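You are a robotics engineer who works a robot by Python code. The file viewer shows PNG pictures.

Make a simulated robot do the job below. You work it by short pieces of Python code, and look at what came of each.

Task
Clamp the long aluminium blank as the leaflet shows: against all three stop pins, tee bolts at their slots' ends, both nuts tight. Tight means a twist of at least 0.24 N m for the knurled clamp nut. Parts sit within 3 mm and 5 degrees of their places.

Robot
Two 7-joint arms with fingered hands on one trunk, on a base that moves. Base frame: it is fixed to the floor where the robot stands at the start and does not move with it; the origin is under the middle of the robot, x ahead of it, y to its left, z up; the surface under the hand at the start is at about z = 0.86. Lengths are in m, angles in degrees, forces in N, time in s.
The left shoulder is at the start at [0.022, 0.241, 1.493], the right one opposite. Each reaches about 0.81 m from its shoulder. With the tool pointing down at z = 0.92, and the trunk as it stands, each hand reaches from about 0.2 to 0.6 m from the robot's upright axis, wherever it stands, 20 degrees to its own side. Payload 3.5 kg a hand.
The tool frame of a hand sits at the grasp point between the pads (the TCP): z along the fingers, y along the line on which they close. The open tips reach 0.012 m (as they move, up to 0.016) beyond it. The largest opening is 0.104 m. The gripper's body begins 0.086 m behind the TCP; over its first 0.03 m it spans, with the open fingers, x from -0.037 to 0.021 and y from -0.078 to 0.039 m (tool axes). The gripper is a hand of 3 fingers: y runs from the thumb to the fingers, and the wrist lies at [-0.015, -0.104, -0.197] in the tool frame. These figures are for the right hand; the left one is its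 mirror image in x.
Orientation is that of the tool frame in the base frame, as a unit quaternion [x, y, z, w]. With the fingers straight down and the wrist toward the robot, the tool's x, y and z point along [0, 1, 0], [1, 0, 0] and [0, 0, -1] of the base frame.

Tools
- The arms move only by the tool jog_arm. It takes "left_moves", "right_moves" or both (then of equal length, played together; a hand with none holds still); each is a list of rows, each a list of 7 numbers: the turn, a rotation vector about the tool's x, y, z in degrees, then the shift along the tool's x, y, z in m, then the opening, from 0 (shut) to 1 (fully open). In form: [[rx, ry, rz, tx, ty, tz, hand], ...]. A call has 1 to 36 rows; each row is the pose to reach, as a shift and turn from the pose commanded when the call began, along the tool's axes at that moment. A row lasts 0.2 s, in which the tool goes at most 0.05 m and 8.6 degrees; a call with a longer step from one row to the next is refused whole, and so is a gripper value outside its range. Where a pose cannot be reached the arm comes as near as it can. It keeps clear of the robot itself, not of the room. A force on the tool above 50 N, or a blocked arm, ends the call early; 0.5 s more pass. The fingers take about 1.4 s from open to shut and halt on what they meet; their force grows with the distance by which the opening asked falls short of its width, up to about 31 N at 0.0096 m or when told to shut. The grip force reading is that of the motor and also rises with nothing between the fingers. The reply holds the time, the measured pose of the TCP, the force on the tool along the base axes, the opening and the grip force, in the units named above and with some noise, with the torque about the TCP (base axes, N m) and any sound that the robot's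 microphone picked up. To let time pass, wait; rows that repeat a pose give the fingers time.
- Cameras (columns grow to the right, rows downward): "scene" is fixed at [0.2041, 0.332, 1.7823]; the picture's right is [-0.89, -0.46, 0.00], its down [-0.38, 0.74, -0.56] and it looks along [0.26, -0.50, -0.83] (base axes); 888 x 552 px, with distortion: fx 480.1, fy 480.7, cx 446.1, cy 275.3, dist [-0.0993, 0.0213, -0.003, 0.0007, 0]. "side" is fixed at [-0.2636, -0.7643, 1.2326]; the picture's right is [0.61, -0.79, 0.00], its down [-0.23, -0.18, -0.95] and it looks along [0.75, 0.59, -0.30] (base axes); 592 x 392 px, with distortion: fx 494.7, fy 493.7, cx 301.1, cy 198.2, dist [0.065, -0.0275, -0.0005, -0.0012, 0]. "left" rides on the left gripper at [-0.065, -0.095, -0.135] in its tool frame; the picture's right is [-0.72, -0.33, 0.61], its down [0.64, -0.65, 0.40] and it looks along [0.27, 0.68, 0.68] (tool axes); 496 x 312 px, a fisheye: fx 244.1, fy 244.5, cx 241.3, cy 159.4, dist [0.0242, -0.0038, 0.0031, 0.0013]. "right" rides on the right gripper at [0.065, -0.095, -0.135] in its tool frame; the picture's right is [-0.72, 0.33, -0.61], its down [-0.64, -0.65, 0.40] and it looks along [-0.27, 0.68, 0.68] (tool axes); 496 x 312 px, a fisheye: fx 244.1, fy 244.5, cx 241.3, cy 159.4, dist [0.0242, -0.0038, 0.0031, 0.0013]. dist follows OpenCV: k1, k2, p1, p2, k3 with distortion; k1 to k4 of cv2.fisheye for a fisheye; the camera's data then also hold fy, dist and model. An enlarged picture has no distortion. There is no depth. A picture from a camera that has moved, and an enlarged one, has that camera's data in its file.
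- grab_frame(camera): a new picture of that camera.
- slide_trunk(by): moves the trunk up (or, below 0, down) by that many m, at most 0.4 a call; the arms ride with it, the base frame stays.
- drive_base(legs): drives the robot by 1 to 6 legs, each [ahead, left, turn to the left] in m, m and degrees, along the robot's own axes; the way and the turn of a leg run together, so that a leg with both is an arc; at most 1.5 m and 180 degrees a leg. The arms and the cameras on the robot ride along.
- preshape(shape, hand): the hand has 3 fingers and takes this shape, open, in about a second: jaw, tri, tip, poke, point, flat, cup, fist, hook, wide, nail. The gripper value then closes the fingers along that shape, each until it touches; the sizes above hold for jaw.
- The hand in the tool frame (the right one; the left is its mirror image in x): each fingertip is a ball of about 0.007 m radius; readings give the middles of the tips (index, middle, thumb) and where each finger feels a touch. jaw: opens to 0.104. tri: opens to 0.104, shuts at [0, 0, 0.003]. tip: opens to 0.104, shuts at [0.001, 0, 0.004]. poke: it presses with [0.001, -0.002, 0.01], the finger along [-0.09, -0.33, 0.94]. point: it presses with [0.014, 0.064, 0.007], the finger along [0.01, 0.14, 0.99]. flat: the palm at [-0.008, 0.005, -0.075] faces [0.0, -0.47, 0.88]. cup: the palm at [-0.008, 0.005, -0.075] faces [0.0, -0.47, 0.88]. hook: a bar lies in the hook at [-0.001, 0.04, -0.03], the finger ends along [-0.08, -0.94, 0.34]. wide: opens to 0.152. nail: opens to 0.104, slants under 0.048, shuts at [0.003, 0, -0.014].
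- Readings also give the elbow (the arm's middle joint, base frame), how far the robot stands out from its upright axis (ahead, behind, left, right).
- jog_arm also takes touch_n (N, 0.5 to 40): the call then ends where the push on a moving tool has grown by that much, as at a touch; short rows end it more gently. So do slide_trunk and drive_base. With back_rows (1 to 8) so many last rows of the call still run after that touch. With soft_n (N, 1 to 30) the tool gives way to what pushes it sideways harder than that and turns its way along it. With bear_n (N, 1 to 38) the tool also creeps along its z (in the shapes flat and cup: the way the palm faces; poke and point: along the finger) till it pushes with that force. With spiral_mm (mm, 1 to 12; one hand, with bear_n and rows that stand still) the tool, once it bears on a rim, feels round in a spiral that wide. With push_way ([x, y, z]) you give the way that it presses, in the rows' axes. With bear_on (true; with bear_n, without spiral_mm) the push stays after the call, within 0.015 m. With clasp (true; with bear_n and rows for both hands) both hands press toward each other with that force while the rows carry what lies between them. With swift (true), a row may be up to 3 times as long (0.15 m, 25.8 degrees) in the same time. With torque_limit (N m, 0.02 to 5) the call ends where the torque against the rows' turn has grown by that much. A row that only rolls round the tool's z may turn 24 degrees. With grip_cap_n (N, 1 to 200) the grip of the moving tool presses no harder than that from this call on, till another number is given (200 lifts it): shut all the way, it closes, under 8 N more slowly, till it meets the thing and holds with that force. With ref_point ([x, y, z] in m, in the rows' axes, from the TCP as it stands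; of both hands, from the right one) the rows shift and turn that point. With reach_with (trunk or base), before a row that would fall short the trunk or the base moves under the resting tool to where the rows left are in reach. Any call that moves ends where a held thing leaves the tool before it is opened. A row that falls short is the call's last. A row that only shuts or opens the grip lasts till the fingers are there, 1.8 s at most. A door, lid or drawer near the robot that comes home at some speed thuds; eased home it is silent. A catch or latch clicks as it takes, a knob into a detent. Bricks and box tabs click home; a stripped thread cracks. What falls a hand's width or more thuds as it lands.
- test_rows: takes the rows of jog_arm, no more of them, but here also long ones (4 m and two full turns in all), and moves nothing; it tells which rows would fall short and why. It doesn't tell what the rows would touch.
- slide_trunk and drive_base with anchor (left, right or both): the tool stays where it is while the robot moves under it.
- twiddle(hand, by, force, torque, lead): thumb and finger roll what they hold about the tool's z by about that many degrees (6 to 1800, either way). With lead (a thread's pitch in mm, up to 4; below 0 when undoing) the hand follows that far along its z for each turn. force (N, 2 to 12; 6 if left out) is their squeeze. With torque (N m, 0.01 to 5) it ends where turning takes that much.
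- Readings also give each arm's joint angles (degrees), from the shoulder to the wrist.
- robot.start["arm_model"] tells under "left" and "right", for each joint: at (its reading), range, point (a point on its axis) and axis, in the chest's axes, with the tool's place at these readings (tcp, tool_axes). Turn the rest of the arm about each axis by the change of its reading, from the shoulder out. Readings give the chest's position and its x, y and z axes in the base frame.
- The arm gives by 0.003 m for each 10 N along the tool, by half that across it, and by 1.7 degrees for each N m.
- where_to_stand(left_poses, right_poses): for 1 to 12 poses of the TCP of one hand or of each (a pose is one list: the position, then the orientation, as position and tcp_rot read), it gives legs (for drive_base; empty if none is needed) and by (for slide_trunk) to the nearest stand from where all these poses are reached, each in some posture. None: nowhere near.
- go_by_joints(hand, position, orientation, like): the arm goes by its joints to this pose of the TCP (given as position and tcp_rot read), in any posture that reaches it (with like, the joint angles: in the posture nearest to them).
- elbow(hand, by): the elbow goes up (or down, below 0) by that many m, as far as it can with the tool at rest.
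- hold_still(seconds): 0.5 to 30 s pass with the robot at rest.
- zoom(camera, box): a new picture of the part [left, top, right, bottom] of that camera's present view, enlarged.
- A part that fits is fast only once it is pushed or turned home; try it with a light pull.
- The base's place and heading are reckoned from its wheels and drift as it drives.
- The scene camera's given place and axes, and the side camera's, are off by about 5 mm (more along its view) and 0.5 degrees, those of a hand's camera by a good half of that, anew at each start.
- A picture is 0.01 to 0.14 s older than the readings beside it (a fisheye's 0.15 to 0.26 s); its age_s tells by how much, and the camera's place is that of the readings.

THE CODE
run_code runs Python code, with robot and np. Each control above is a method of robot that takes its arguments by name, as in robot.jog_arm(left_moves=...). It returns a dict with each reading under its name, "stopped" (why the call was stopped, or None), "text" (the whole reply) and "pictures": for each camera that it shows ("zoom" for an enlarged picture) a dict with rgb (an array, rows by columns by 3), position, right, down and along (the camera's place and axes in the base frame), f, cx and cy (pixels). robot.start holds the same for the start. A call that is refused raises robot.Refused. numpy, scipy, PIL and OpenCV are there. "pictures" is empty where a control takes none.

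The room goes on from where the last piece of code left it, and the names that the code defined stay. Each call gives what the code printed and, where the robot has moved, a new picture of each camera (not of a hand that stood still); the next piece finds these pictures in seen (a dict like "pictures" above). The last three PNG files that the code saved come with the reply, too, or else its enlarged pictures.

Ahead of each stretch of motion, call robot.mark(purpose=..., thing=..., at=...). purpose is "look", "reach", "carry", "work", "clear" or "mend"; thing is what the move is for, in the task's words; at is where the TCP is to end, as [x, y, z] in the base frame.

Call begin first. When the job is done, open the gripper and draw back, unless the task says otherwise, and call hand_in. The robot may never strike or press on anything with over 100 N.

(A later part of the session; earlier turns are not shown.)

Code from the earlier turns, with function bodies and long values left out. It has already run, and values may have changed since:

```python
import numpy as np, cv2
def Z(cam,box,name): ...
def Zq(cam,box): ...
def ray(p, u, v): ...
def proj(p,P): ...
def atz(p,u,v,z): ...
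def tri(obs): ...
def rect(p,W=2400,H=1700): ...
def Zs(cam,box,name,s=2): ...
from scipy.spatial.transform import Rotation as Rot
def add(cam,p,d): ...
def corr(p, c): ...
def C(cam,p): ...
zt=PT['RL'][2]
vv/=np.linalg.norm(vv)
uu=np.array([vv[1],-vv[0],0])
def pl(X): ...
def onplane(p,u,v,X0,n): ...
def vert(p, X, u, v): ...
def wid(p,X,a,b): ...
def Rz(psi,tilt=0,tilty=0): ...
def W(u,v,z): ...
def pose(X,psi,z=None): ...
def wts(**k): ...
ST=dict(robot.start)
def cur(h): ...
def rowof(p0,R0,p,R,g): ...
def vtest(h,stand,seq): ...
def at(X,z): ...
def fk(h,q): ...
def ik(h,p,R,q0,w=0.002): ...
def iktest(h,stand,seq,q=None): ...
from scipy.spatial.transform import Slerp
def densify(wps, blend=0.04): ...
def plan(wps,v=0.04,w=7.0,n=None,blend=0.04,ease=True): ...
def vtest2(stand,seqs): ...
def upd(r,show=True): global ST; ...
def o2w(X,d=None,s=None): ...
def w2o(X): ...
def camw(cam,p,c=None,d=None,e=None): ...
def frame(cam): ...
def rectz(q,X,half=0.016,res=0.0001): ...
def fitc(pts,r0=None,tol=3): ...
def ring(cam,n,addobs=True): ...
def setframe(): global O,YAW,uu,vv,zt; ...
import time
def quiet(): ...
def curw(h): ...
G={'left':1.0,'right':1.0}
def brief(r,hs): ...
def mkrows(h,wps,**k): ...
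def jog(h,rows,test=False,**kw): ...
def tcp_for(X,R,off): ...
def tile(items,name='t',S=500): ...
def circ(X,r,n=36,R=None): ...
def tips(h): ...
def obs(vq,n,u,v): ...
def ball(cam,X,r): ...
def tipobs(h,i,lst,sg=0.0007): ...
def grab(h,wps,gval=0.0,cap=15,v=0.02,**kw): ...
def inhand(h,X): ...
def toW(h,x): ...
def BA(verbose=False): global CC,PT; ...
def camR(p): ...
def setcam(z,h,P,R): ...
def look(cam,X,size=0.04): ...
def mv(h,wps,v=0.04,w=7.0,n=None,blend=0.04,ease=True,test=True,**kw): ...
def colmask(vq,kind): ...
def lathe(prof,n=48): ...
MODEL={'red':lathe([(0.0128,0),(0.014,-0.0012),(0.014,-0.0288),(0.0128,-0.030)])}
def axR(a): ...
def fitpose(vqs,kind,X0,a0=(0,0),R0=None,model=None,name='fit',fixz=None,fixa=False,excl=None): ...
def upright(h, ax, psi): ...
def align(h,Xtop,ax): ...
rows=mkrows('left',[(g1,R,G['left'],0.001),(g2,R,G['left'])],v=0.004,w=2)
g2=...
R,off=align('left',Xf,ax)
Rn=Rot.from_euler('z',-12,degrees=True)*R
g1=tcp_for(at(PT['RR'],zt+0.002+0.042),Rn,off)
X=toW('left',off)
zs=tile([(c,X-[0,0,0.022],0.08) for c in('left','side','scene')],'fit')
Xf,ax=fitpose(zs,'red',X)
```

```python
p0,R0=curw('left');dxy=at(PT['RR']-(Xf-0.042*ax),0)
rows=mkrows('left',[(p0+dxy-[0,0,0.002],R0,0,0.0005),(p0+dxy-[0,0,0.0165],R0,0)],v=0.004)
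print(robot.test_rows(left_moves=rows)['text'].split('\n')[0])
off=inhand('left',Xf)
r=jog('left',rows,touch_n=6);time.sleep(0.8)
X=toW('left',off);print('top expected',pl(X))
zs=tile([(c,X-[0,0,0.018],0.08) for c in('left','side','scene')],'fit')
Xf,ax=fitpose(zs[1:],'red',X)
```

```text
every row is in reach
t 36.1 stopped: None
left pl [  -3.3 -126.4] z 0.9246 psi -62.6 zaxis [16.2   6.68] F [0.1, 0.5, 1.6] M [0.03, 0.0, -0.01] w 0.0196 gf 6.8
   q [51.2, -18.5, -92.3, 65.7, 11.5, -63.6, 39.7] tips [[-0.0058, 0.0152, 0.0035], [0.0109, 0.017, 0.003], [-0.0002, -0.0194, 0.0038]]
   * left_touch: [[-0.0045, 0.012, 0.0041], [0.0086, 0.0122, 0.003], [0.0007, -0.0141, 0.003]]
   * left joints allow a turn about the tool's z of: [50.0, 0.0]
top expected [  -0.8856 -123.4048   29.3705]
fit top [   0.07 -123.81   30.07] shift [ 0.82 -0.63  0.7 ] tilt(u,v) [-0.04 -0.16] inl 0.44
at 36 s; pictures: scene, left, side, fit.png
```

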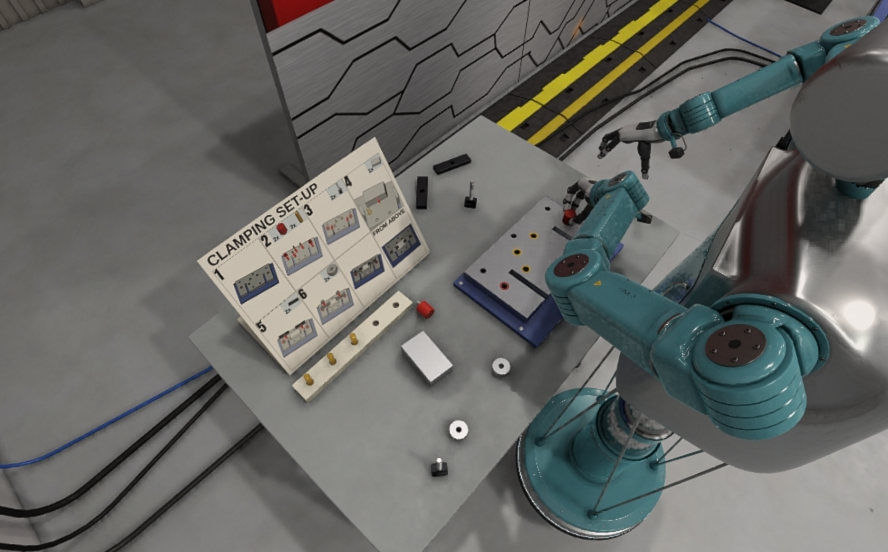

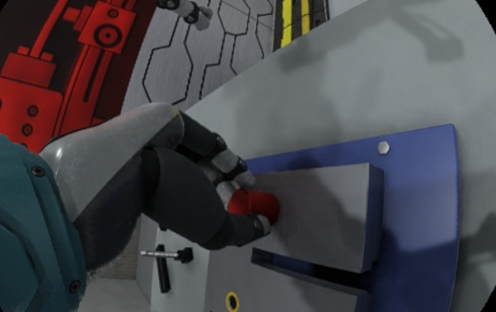

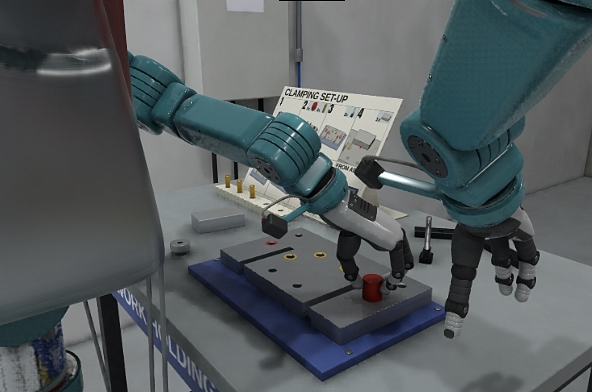

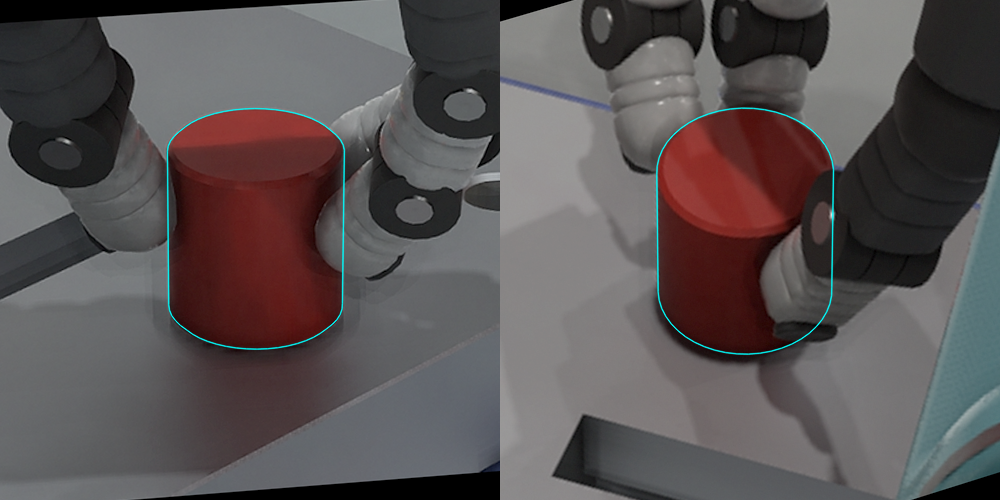

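```python
dP=PT['lyPeg']-PT['lyTop'];dP[2]=0;dP/=np.linalg.norm(dP);yawP=np.degrees(np.arctan2(dP[1],dP[0]))
Cp=at(PT['lyTop']+dP*0.014,0.874)
def seqtest(h,wps,n=36):
    p0,R0=curw(h);pl_=plan([(p0,R0,.4)]+[(a,b,.4) for a,b in wps],n=n,ease=False,blend=0.01)
    return robot.test_rows(**{h+'_moves':[rowof(p0,R0,*a) for a in pl_]})['text'].split('\n')[0][:230]
p0,R0=curw('left')
def chest(): return np.array(ST['chest position']),Rot.from_matrix(np.array(ST['chest axes']).T)
def ikw(h,p,R,q0=None):
    c,Rc=chest();q,e=ik(h,Rc.inv().apply(p-c),Rc.inv()*R,np.array(ST[h+'_joint angles'],float) if q0 is None else q0);return q,e,c+Rc.apply(fk(h,q)[2][3])
for nm,psi,sg in(('P',yawP-90,1),('Q',yawP+90,-1)):
  for al in(35,45):
    Rg=Rz(psi,0,sg*al);print(nm,al,'z',Rg.apply([0,0,1]).round(2),'peg in tool',Rg.inv().apply(dP).round(2),ikw('left',Cp,Rg))
    print('  pick',seqtest('left',[(at(p0,0.97),R0),(at(Cp,0.97),Rg),(Cp,Rg)]))
    for pp in((-100,-70,-40,-10) if nm=='P' else (-40,0,40,70)):
        Rp=Rz(pp,0,sg*(al-90));assert Rp.apply(Rg.inv().apply(dP))[2]<-0.99
        print('   ',pp,seqtest('left',[(at(p0,0.97),R0),(at(Cp,0.97),Rg),(Cp,Rg),(at(Cp,0.95),Rg),(at(PT['RL'],0.95),Rp),(at(PT['RL'],0.917),Rp)]))
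```

```text
P 35 z [ 0.55 -0.18 -0.82] peg in tool [0.82 0.   0.57] (array([  65.5749,   40.3633, -107.58  ,   73.814 ,  -28.0873,   14.9695,   43.176 ]), np.float64(0.000463071800530941), array([0.2544, 0.1771, 1.223 ]))
  pick every row is in reach
    -100 left hand would fall short: row 32, 33, 34, 35, 36 (row 32: the arm is stretched; short by 0.005 m and 3.0 degrees; the last pose is in reach with the trunk moved by -0.2 m; with reach_with the robot looks for a place from which t
    -70 every row is in reach
    -40 every row is in reach
    -10 every row is in reach
P 45 z [ 0.67 -0.22 -0.71] peg in tool [0.71 0.   0.71] (array([ 55.0827,  43.4622, -95.7829,  76.9466, -19.4578,  10.1882,  20.3651]), np.float64(0.0002629569788874016), array([0.228 , 0.1943, 1.1955]))
  pick every row is in reach
    -100 left hand would fall short: row 35, 36 (row 35: the arm is stretched; short by 0.006 m and 5.0 degrees; the last pose is in reach with the trunk moved by -0.15 m; with reach_with the robot looks for a place from which the rows are
    -70 every row is in reach
    -40 every row is in reach
    -10 every row is in reach
Q 35 z [ 0.55 -0.18 -0.82] peg in tool [-0.82 -0.    0.57] (array([ 18.4926,   2.5718, -34.5916,  77.3083, -37.5306, -80.1876, 131.8014]), np.float64(0.0006650101198420899), array([0.1143, 0.022 , 1.059 ]))
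  pick every row is in reach
    -40 every row is in reach
    0 left hand would fall short: row 36 (row 36: the arm would meet the robot's body; short by 0.01 m and 1.0 degrees; the last pose is in reach with the trunk moved by -0.05 m; with reach_with the robot looks for a place from which th
    40 left hand would fall short: row 33, 34, 35, 36 (row 33: joint 2, 6 at its end (1 is at the shoulder); short by 0.006 m and 3.0 degrees; no clear posture reaches the last pose from here; it does with the base 0.0 m ahead and -0.1 t
    70 left hand would fall short: row 32, 33, 34, 35, 36 (row 32: joint 2 at its end (1 is at the shoulder); short by 0.006 m and 3.0 degrees; no clear posture reaches the last pose from here; it does with the base 0.1 m ahead and 0.0 t
Q 45 z [ 0.67 -0.22 -0.71] peg in tool [-0.71 -0.    0.71] (array([ 14.0047,   2.921 , -34.2329,  77.7914, -46.3685, -72.4064, 141.8694]), np.float64(0.0008927634830686305), array([0.0926, 0.0279, 1.0516]))
  pick every row is in reach
    -40 every row is in reach
    0 every row is in reach
    40 left hand would fall short: row 35, 36 (row 35: joint 2, 6 at its end (1 is at the shoulder); short by 0.01 m and 6.0 degrees; the last pose is in reach with the trunk moved by -0.15 m; with reach_with the robot looks for a place 
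    70 left hand would fall short: row 34, 35, 36 (row 34: joint 2 at its end (1 is at the shoulder); short by 0.014 m and 8.0 degrees; the last pose is in reach with the trunk moved by -0.25 m; with reach_with the robot looks for a plac
at 36 s; pictures: scene, side
```

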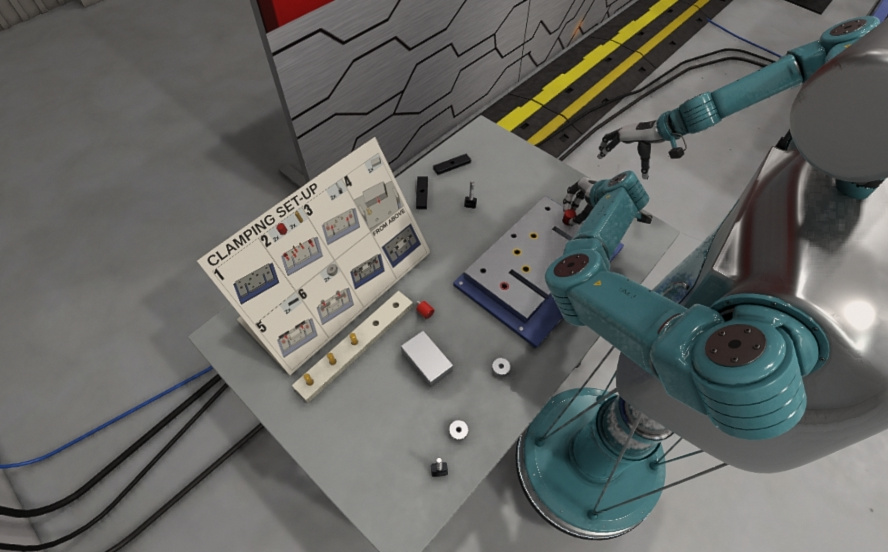

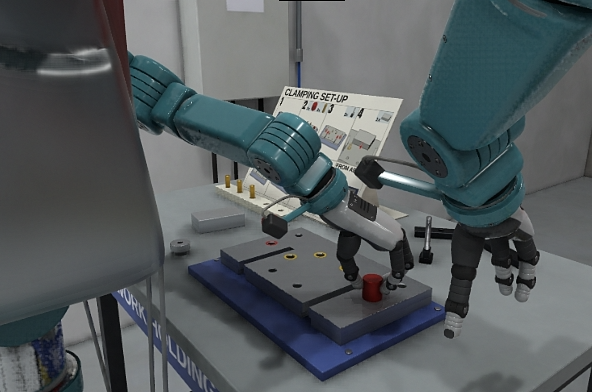

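```python
def release(h,gv,wps,v=0.04,w=7.0,test=True,**kw):
    G[h]=gv;rows=[[0,0,0,0,0,0,gv]]+mkrows(h,wps,v=v,w=w);print('rows',len(rows))
    r=jog(h,rows,test,**kw);time.sleep(0.8);return r
AL=40;Rg=Rz(yawP-90,0,AL)
gP=at(PT['lyTop']+dP*0.0136,0.874+0.0035)+Rg.apply([0,0.0005,0])
p0,R0=curw('left')
robot.mark(purpose='clear',thing='red heel post',at=w2o(at(p0,0.96)).tolist())
r=jog('left',[[0,0,0,0,0,0,0.42]])
robot.mark(purpose='mend',thing='fallen red heel post',at=w2o(gP).tolist())
r=mv('left',[(at(p0,0.972),R0,0.42,(0.022,0.06)),(at(gP,0.965),Rg,0.42,(0.1,0.04)),(at(gP,0.903),Rg,0.40)])
Rl,_=Rot.align_vectors([-dP],[[0,0,1.]])
zs=tile([(c,Cp+[0,0,0.012],0.1,[[t] for t in tips('left')]) for c in('left','side','scene')],'t')
Xl,axl=fitpose(zs,'red',at(PT['lyTop'],0.874),R0=Rl)
```

```text
t 37.5 stopped: None
left pl [  -3.  -125.8] z 0.9231 psi -62.5 zaxis [16.19  6.69] F [-0.6, -0.3, 0.4] M [-0.01, 0.0, 0.0] w 0.0418 gf 0.1
   q [51.1, -18.4, -92.4, 65.4, 11.5, -63.3, 39.7] tips [[-0.0057, 0.0277, 0.0045], [0.0113, 0.0303, 0.0041], [-0.0011, -0.0295, 0.0025]]
   * left_mean force: [-0.09, -0.52, 0.83]
   * right_mean force: [0.05, -0.25, -0.15]
   * left joints allow a turn about the tool's z of: [50.0, 0.0]
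rows 15
t 40.9 stopped: None
left pl [ 94.  270.8] z 0.9023 psi -108.1 zaxis [ 34.81 -11.6 ] F [-0.5, 0.3, 0.2] M [-0.01, -0.01, -0.02] w 0.0406 gf 0.0
   q [76.4, 41.5, -122.7, 82.7, 30.7, 9.4, -10.3] tips [[-0.0057, 0.0277, 0.0045], [0.0113, 0.0285, 0.0036], [0.0, -0.0287, 0.0026]]
   * left joints allow a turn about the tool's z of: [30.0, -90.0]
fit top [ 80.57 272.28 -24.94] shift [-2.12 -1.42  1.36] tilt(u,v) [-57.    3.7] inl 0.36
at 41 s; pictures: scene, left, side, t.png, fit.png
```

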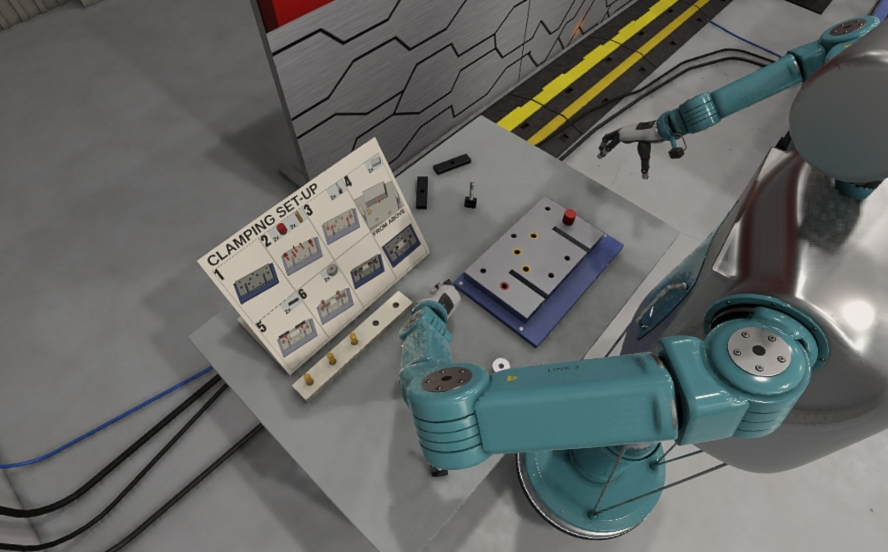

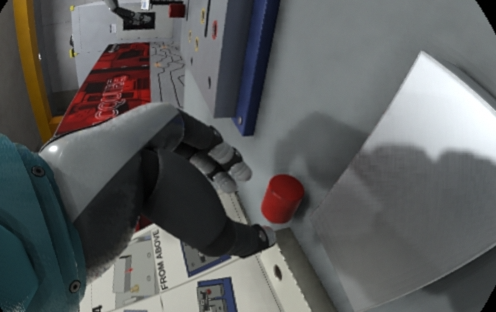

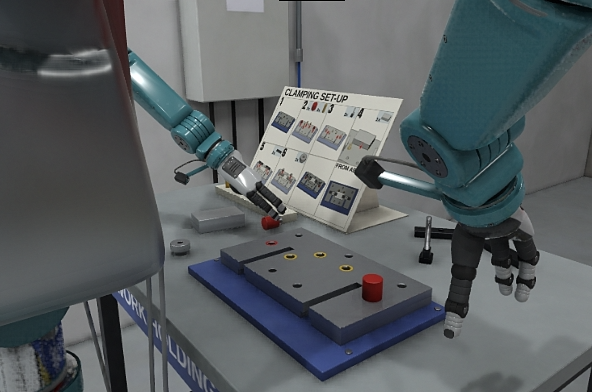

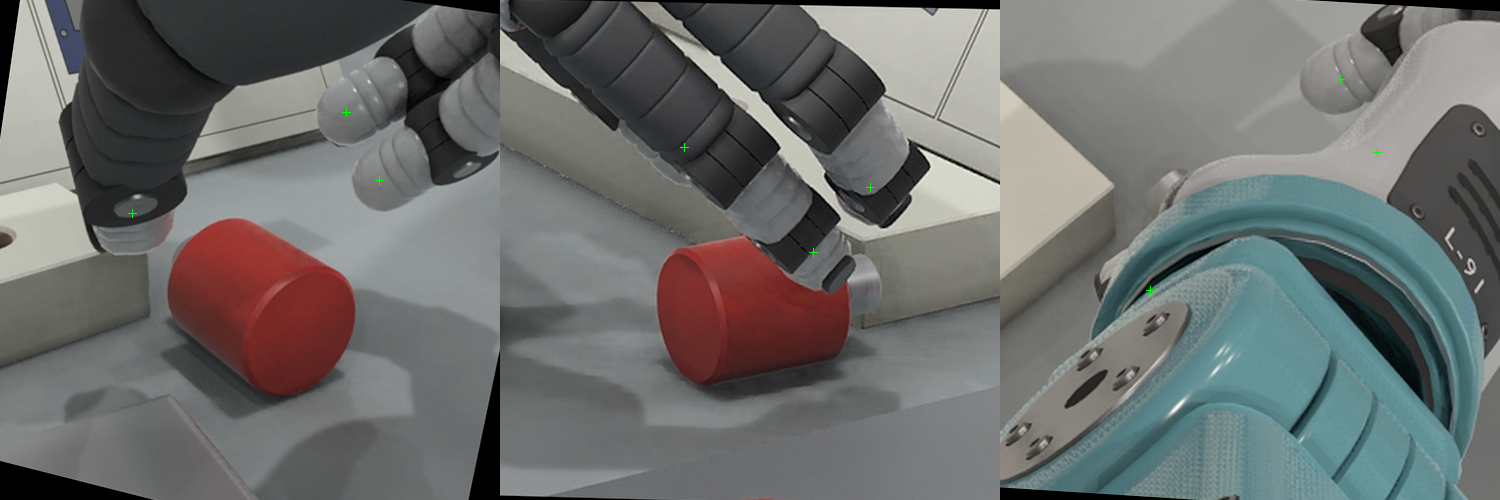

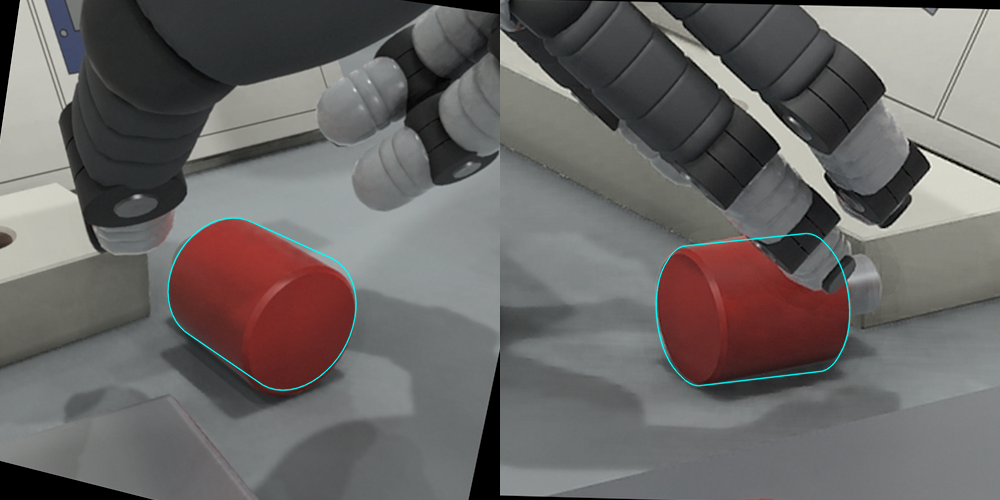

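```python
print([proj(z,at(PT['lyTop'],0.874))[0].round(0) for z in zs[:2]])
r=mv('left',[(gP,Rg,0.38)],v=0.012,touch_n=4)
r=jog('left',[[0,0,0,0,0,0,0.0]],grip_cap_n=8);time.sleep(0.8)
zs=tile([(c,Cp+[0,0,0.004],0.08,[[t] for t in tips('left')]+[circ(at(PT['lyTop'],0.874),0.0128,R=Rl)]) for c in('left','side')],'t')
```

```text
[array([290., 331.]), array([189., 318.])]
rows 5
t 42.6 stopped: None
left pl [ 98.  274.4] z 0.8769 psi -108.1 zaxis [ 35.13 -11.48] F [-0.3, -0.6, -0.5] M [0.02, -0.01, 0.01] w 0.0392 gf 0.0
   q [72.0, 39.3, -120.9, 76.9, 30.1, 11.7, -11.5] tips [[-0.0059, 0.0271, 0.0046], [0.0105, 0.0267, 0.0045], [-0.0005, -0.0282, 0.003]]
   * left joints allow a turn about the tool's z of: [210.0, -90.0]
t 43.7 stopped: None
left pl [ 98.2 274.7] z 0.8769 psi -108.1 zaxis [ 35.13 -11.48] F [-0.5, 0.5, 1.0] M [0.0, 0.03, 0.0] w 0.0209 gf 7.1
   q [72.0, 39.3, -120.9, 76.9, 30.1, 11.6, -11.5] tips [[-0.0062, 0.019, 0.004], [0.0109, 0.0182, 0.0037], [-0.0004, -0.0206, 0.0035]]
   * left_mean force: [-0.18, -0.07, 0.3]
   * left_touch: [[-0.0059, 0.0141, 0.0028], [0.0094, 0.0134, 0.006], [0.0005, -0.0142, 0.0031]]
   * right_mean force: [0.22, 0.13, -0.1]
   * left joints allow a turn about the tool's z of: [210.0, -90.0]
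at 44 s; pictures: scene, left, side, t.png
```

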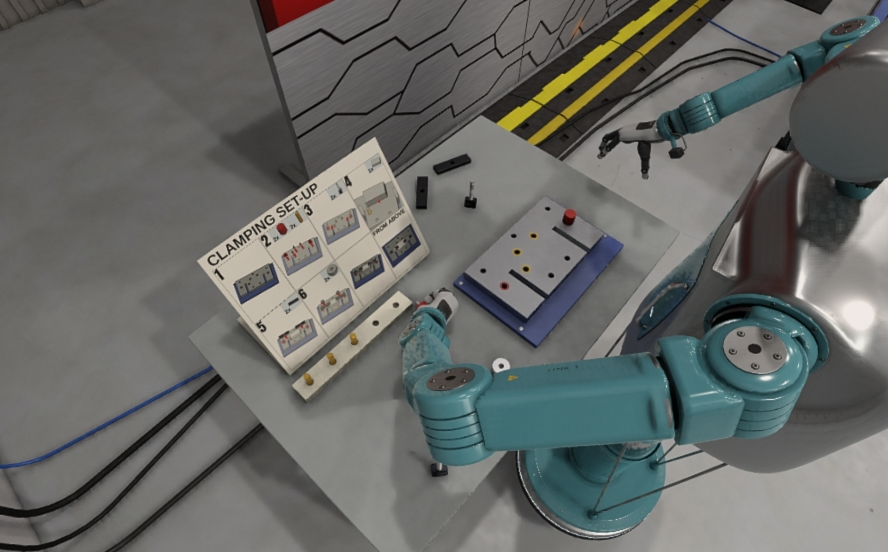

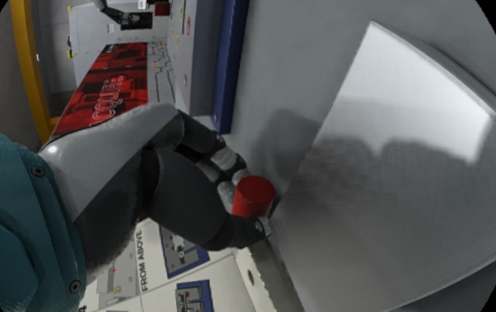

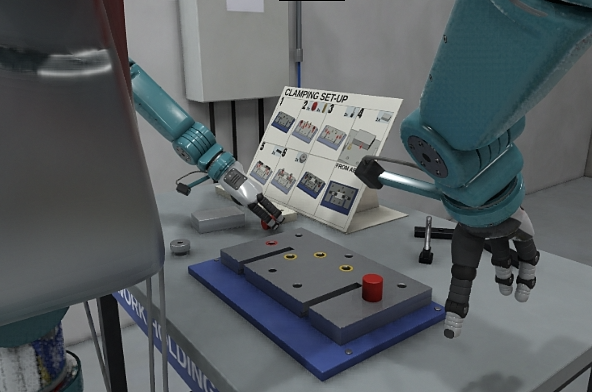

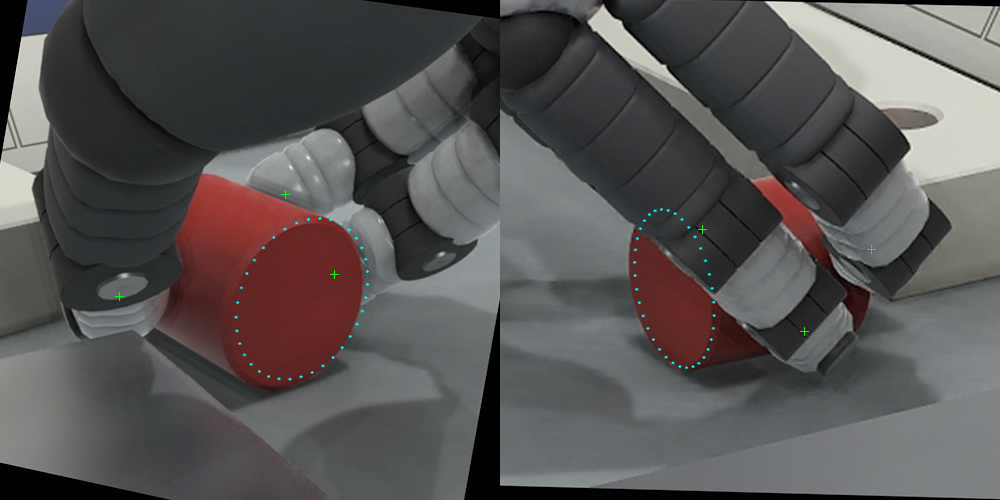

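```python
top0=at(PT['lyTop'],0.874)+vv*0.0008
off=inhand('left',top0);axh=curw('left')[1].inv().apply(-dP)
p0,R0=curw('left')
robot.mark(purpose='mend',thing='fallen red heel post',at=w2o(at(PT['RL'],0.92)).tolist())
r=mv('left',[(p0+[0,0,0.02]-uu*0.003,R0,0)],v=0.008)
X=toW('left',off);a=curw('left')[1].apply(axh);Rl,_=Rot.align_vectors([a],[[0,0,1.]])
zs=tile([(c,X-a*0.014,0.08,[circ(X,0.0128,R=Rl),circ(X-a*0.03,0.0128,R=Rl)]) for c in('left','side')],'t')
```

```text
rows 5
t 45.1 stopped: None
left pl [ 94.6 273.8] z 0.898 psi -108.1 zaxis [ 35.15 -11.37] F [0.6, 0.2, -1.2] M [-0.02, 0.04, 0.06] w 0.0201 gf 7.9
   q [75.4, 41.7, -122.0, 81.9, 29.8, 9.5, -10.5] tips [[-0.0054, 0.0184, 0.0046], [0.0109, 0.0182, 0.0037], [-0.0004, -0.0191, 0.0027]]
   * left_touch: [[-0.0058, 0.0141, 0.0028], [0.0081, 0.0125, 0.0043], [0.0003, -0.014, 0.0032]]
   * left joints allow a turn about the tool's z of: [30.0, -90.0]
at 45 s; pictures: scene, left, side, t.png
```

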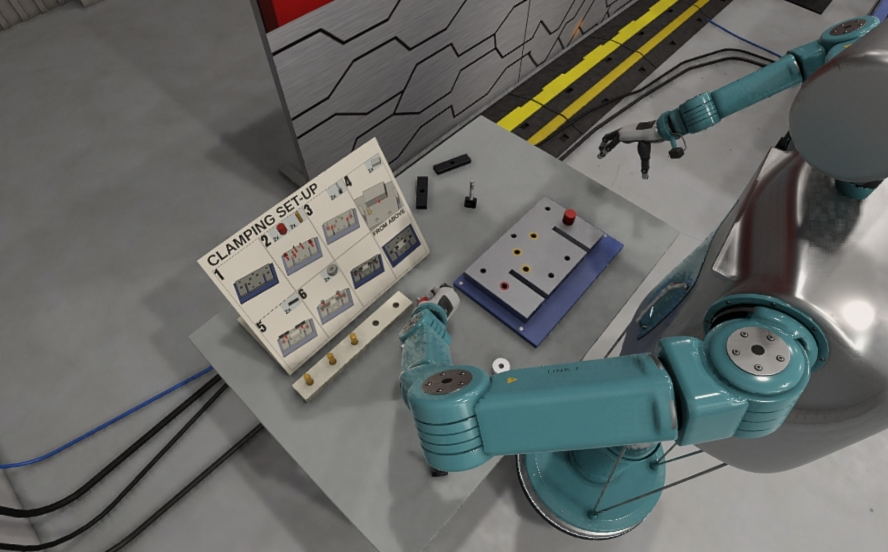

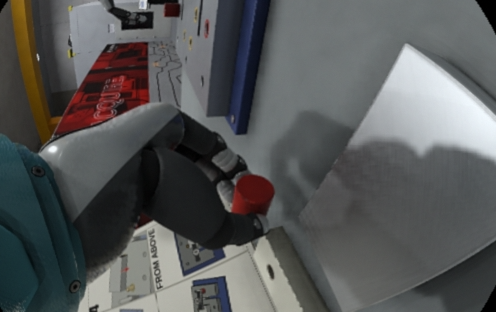

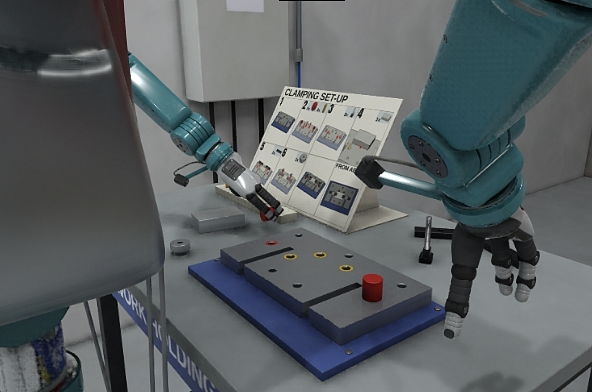

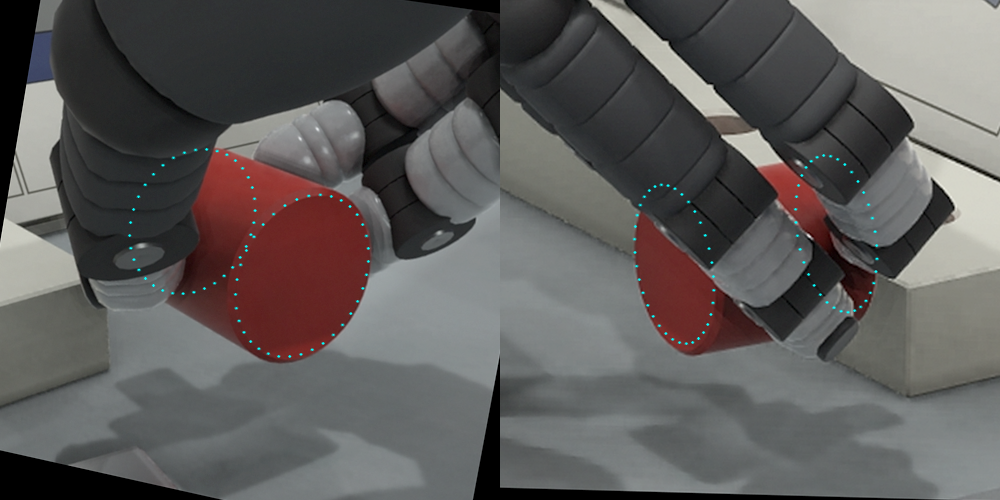

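```python
p0,R0=curw('left');Rp=Rz(-55,0,AL-90);print(Rp.apply(axh))
g=tcp_for(at(PT['RL'],zt+0.006+0.042),Rp,off)
Rm=Slerp([0,1],Rot.concatenate([R0,Rp]))(0.15)
r=mv('left',[(at(p0,0.95)-uu*0.02,Rm,0,(0.035,0.06)),(at(g,0.953),Rp,0,(0.05,0.01)),(g,Rp,0)],v=0.025,w=5.5)
X=toW('left',off)
zs=tile([(c,X-[0,0,0.022],0.08) for c in('left','side','scene')],'t')
Xf,ax=fitpose(zs,'red',X);print('peg end',pl(Xf-0.042*ax),'hole',pl(PT['RL']))
```

```text
[ 0.0037 -0.      1.    ]
rows 22
t 49.8 stopped: None
left pl [  1.5 125.7] z 0.9312 psi -54.8 zaxis [-35.87 -25.14] F [0.4, 0.4, -1.2] M [0.0, -0.04, -0.05] w 0.02 gf 7.9
   q [77.8, 25.1, -129.8, 70.3, 14.8, 35.1, 113.3] tips [[-0.0054, 0.0184, 0.0046], [0.0111, 0.0181, 0.0027], [-0.0004, -0.0191, 0.0027]]
   * left_touch: [[-0.0048, 0.014, 0.003], [0.0085, 0.0126, 0.0043], [0.0007, -0.0131, 0.0028]]
   * left joints allow a turn about the tool's z of: [40.0, -30.0]
fit top [  0.53 123.54  47.7 ] shift [0.53 0.29 0.91] tilt(u,v) [1.32 0.69] inl 0.48
peg end [ -0.4384 123.0367   5.7141] hole [ -0.     124.1071   0.0364]
at 50 s; pictures: scene, left, side, t.png, fit.png
```

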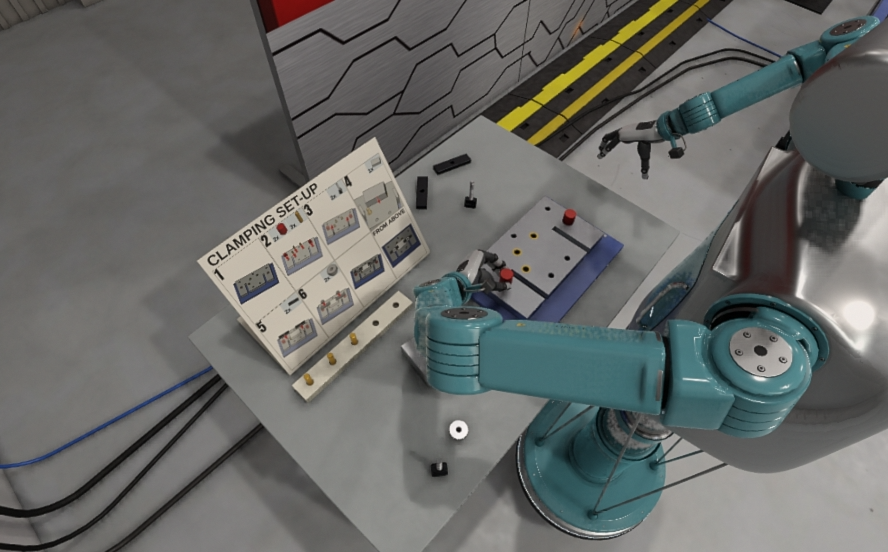

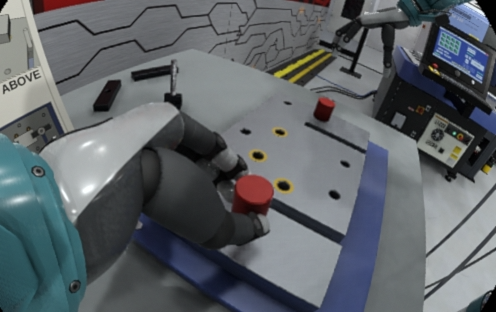

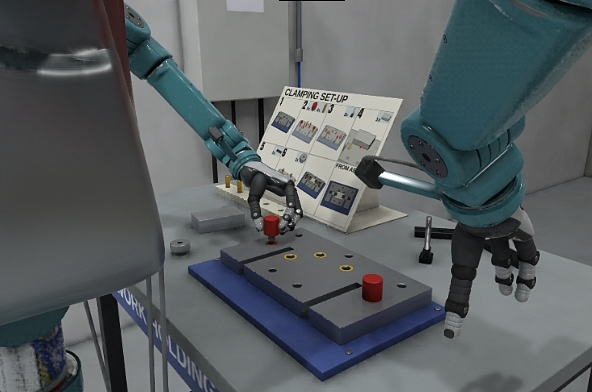

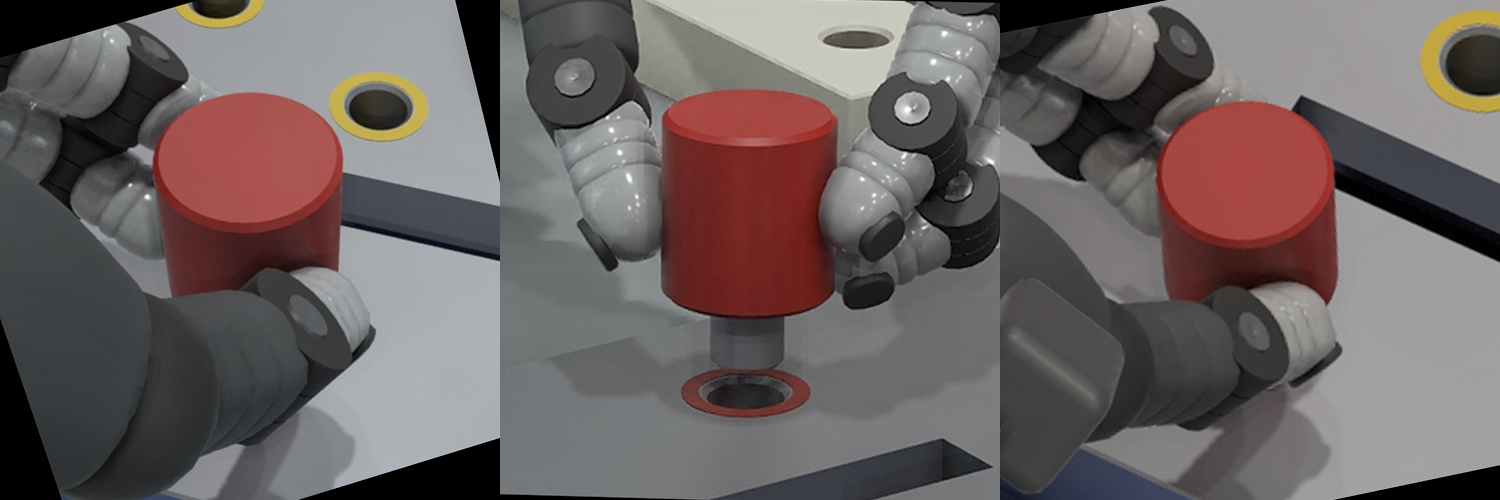

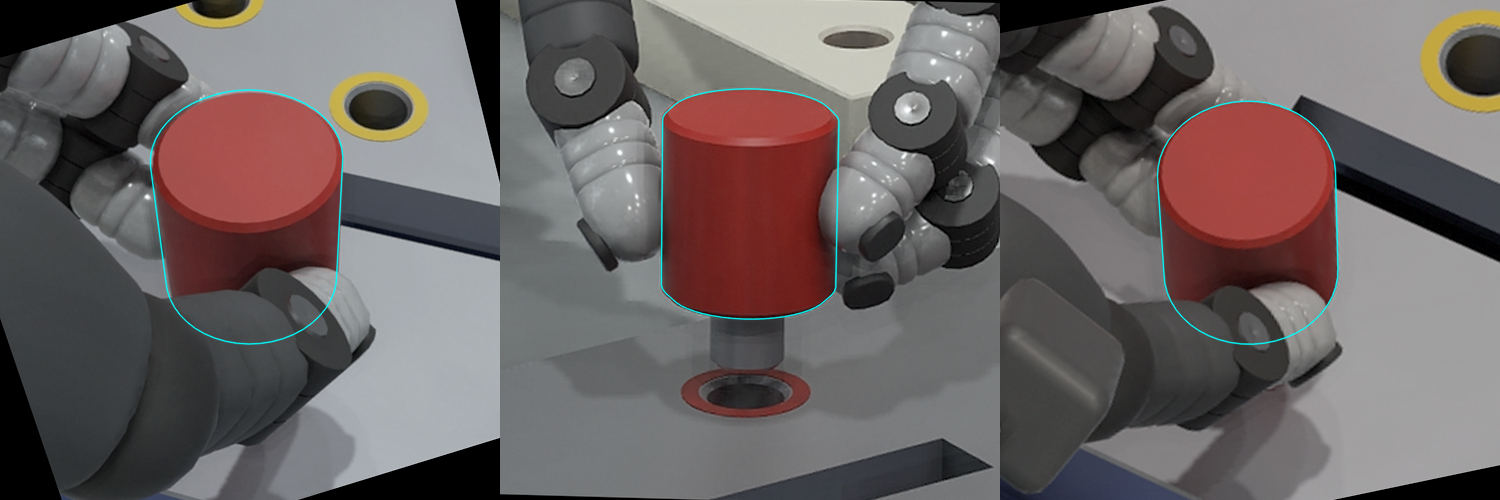

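```python
R,off=align('left',Xf,ax)
g1=tcp_for(at(PT['RL'],zt+0.002+0.042),R,off);g2=tcp_for(at(PT['RL'],zt+0.035),R,off)
r=mv('left',[(g1,R,0,0.001),(g2,R,0)],v=0.004,w=2,touch_n=5)
X=toW('left',off);print('top expected',pl(X))
zs=tile([(c,X-[0,0,0.018],0.08) for c in('left','side','scene')],'fit')
Xf,ax=fitpose(zs,'red',X);print('peg end',pl(Xf-0.042*ax))
```

```text
rows 6
t 51.3 stopped: None
left pl [  1.2 126.7] z 0.9202 psi -54.7 zaxis [-34.88 -25.15] F [0.5, 0.5, -0.9] M [0.02, -0.02, 0.01] w 0.0201 gf 7.9
   q [76.0, 24.8, -129.0, 69.0, 14.5, 34.4, 111.3] tips [[-0.0054, 0.0184, 0.0046], [0.0111, 0.0181, 0.0027], [-0.0004, -0.0191, 0.0027]]
   * left_touch: [[-0.0056, 0.0139, 0.0025], [0.0094, 0.0124, 0.005], [0.0011, -0.0132, 0.0031]]
   * left joints allow a turn about the tool's z of: [30.0, -30.0]
top expected [ -0.115  124.3656  36.6545]
fit top [ -0.1  124.25  35.95] shift [-0.01 -0.12 -0.7 ] tilt(u,v) [-0.15  0.7 ] inl 0.6
peg end [  0.0149 123.732   -6.0435]
at 51 s; pictures: scene, left, side, fit.png
```

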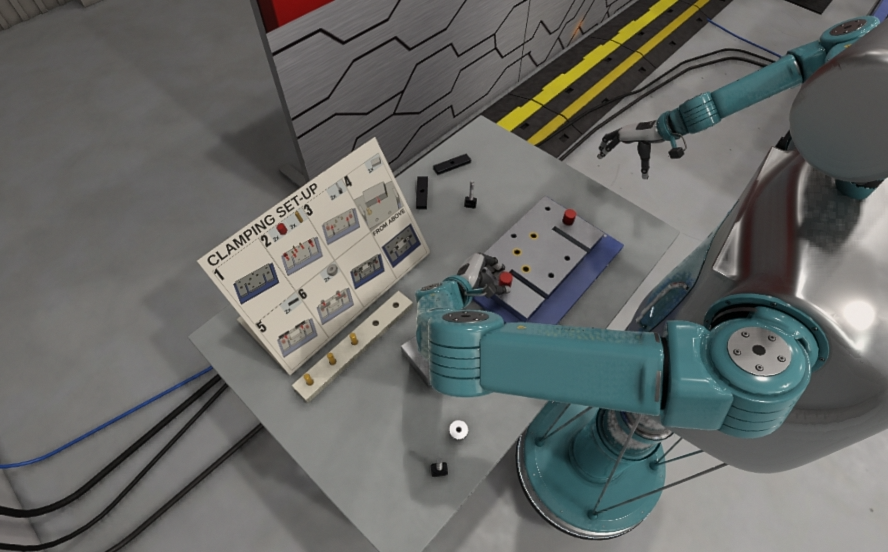

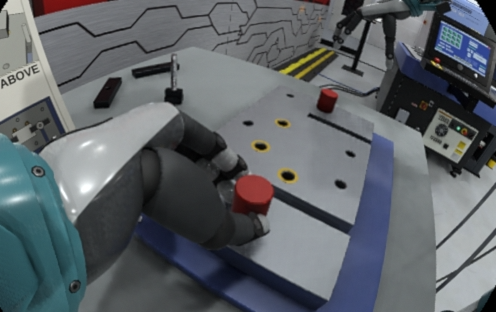

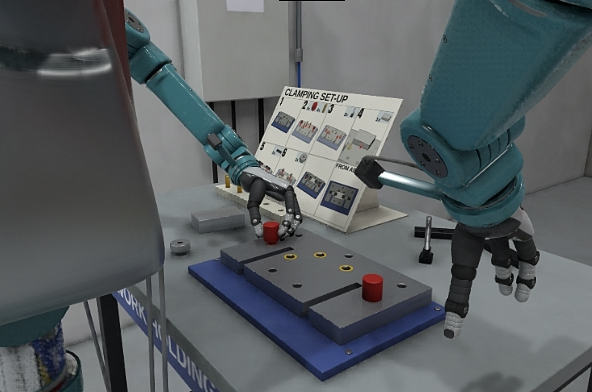

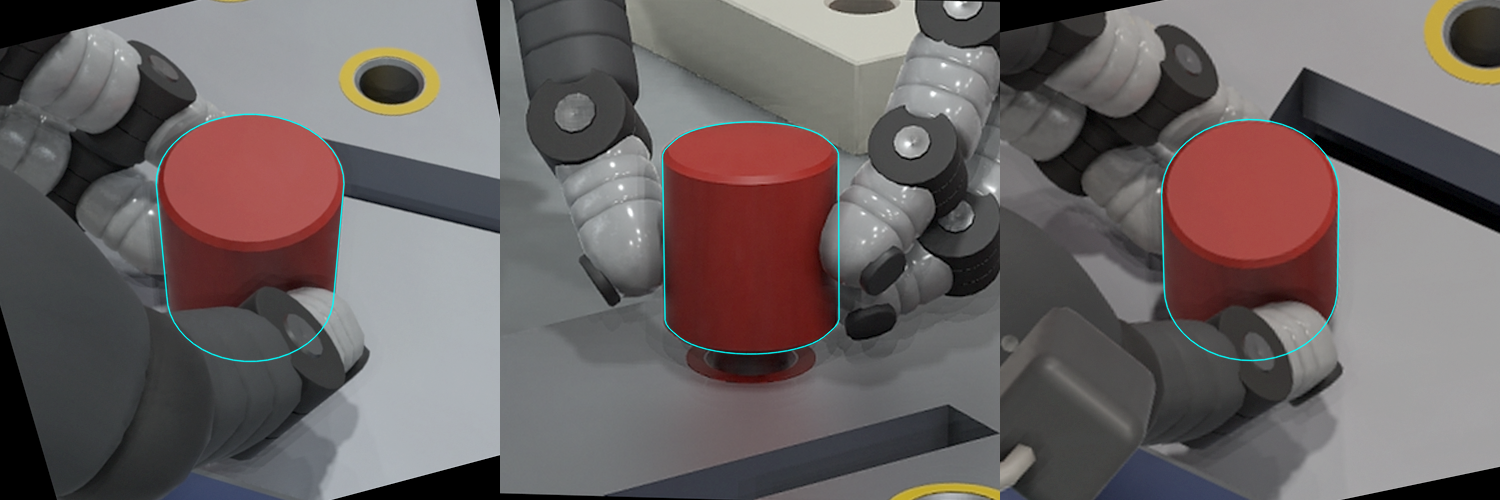

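```python
p0,R0=curw('left')
r=mv('left',[(p0-[0,0,0.0055],R0,0)],v=0.003,touch_n=3.5)
robot.mark(purpose='clear',thing='red heel post',at=w2o(at(p0,0.96)).tolist())
r=jog('left',[[0,0,0,0,0,0,0.40]]);time.sleep(0.5)
X=at(PT['RL'],zt+0.030)
zs=tile([(c,X-[0,0,0.015],0.08) for c in('left','side','scene')],'fit')
Xf,ax=fitpose(zs[1:],'red',X)
```

```text
rows 4
t 52.5 stopped: stopped in row 4 (left hand): the force on the tool changed by as much as was asked; the commanded pose now lies on the row's line, as far along as the tool got
left pl [  2.1 127.2] z 0.9184 psi -54.7 zaxis [-34.88 -25.15] F [0.4, 0.6, -1.4] M [-0.03, -0.05, -0.04] w 0.0202 gf 7.7
   q [75.7, 24.6, -128.9, 68.5, 14.4, 34.5, 111.3] tips [[-0.0054, 0.0184, 0.0046], [0.0111, 0.0181, 0.0027], [-0.0004, -0.0191, 0.0027]]
   * left_touch: [[-0.0052, 0.0144, 0.0025], [0.0124, 0.0143, 0.0081], [0.0001, -0.0147, 0.0028]]
   * left joints allow a turn about the tool's z of: [30.0, -30.0]
   * stopped in row 4 (left hand): the force on the tool changed by as much as was asked; the commanded pose now lies on the row's line, as far along as the tool got
t 54.0 stopped: None
left pl [  1.5 126.7] z 0.9199 psi -54.7 zaxis [-34.88 -25.15] F [0.2, 0.7, 2.9] M [-0.04, -0.04, -0.03] w 0.0446 gf 0.1
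   q [75.7, 24.7, -128.8, 68.6, 14.4, 34.6, 111.3] tips [[-0.0064, 0.0279, 0.0034], [0.011, 0.034, 0.004], [-0.0001, -0.0293, 0.0033]]
   * left_mean force: [0.01, 0.15, 0.89]
   * left_touch: [-, [0.0153, 0.0321, 0.0119], -]
   * right_mean force: [-0.03, 0.14, 0.07]
   * left joints allow a turn about the tool's z of: [30.0, -30.0]
fit top [ -0.29 123.87  30.02] shift [-0.34 -0.15  0.02] tilt(u,v) [-0.17 -0.73] inl 0.71
at 54 s; pictures: scene, left, side, fit.png
```

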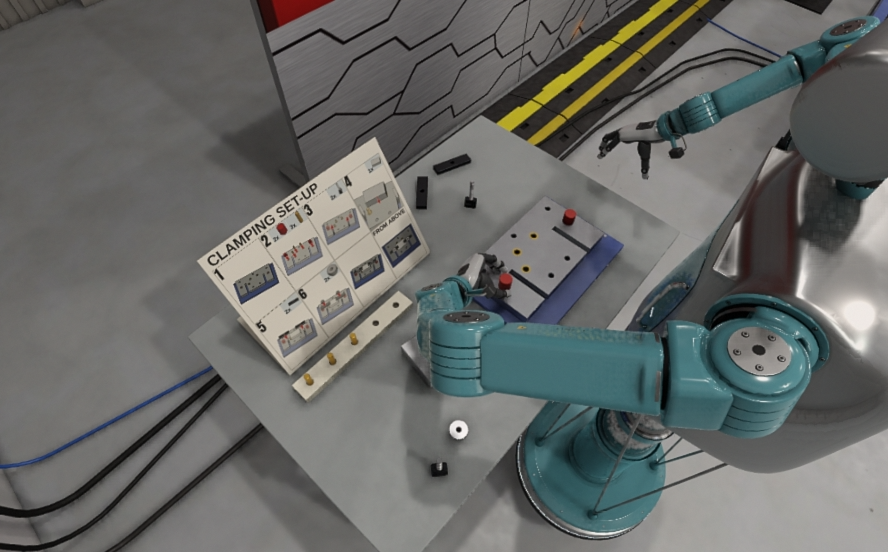

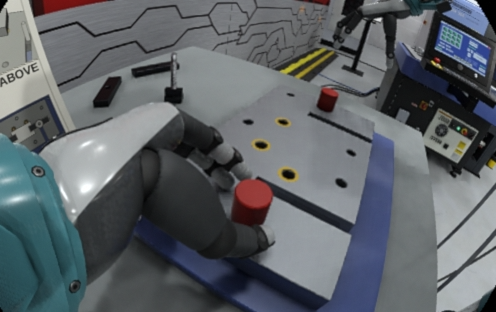

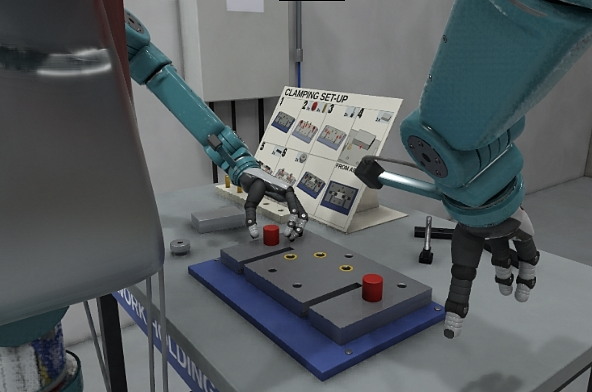

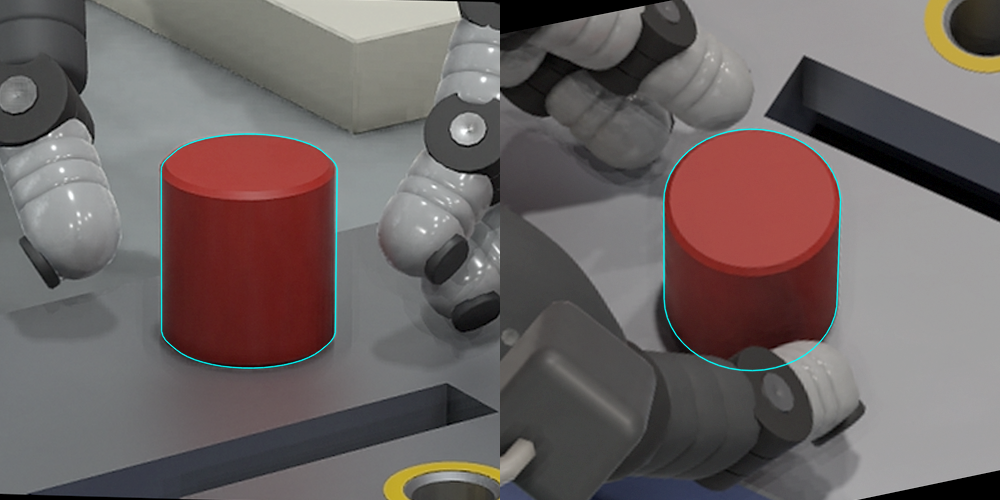

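```python
MODEL['gold']=lathe([(0.0048,0),(0.006,-0.0012),(0.006,-0.031)])
OFFP=np.array([0.0022,0.001,0])
p0,R0=curw('left');R=Rz(-25);g=tcp_for(at(PT['pin3'],PT['pin3'][2]-0.005),R,OFFP)
robot.mark(purpose='reach',thing='stop pin',at=w2o(g).tolist())
r=mv('left',[(at(p0,0.975),R0,0.4,(0.022,0.06)),(at(g,0.975),R,0.28,(0.1,0.03)),(at(g,0.928),R,0.28)],w=7.5)
X=PT['pin3']
zs=tile([(c,X-[0,0,0.008],0.07,[circ(X,0.0048,16)]+[[t] for t in tips('left')]) for c in('left','side','scene')],'t')
print('target',pl(g))
```

```text
rows 14
Traceback (most recent call last):
  File "code50", line 6, in <module>
    r=mv('left',[(at(p0,0.975),R0,0.4,(0.022,0.06)),(at(g,0.975),R,0.28,(0.1,0.03)),(at(g,0.928),R,0.28)],w=7.5)
  File "code32", line 20, in mv
    r=jog(h,rows,test,**kw);time.sleep(0.8);return r
  File "code19", line 22, in jog
    if 'every row is in reach' not in t: raise RuntimeError(t)
                                         ^^^^^^^^^^^^^^^^^^^^^
RuntimeError: left hand would fall short: row 10, 11, 12, 13, 14 (row 10: joint 3, 7 at its end (1 is at the shoulder); short by 0.009 m and 3.0 degrees; another posture of the arm reaches the last pose; with reach_with the robot looks for a place from which the rows are in reach)
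left fingertips at the last pose, as now bent (base frame): [[0.587, 0.015, 0.923], [0.6, 0.028, 0.923], [0.538, 0.044, 0.924]]
at 54 s; pictures: scene, side
```

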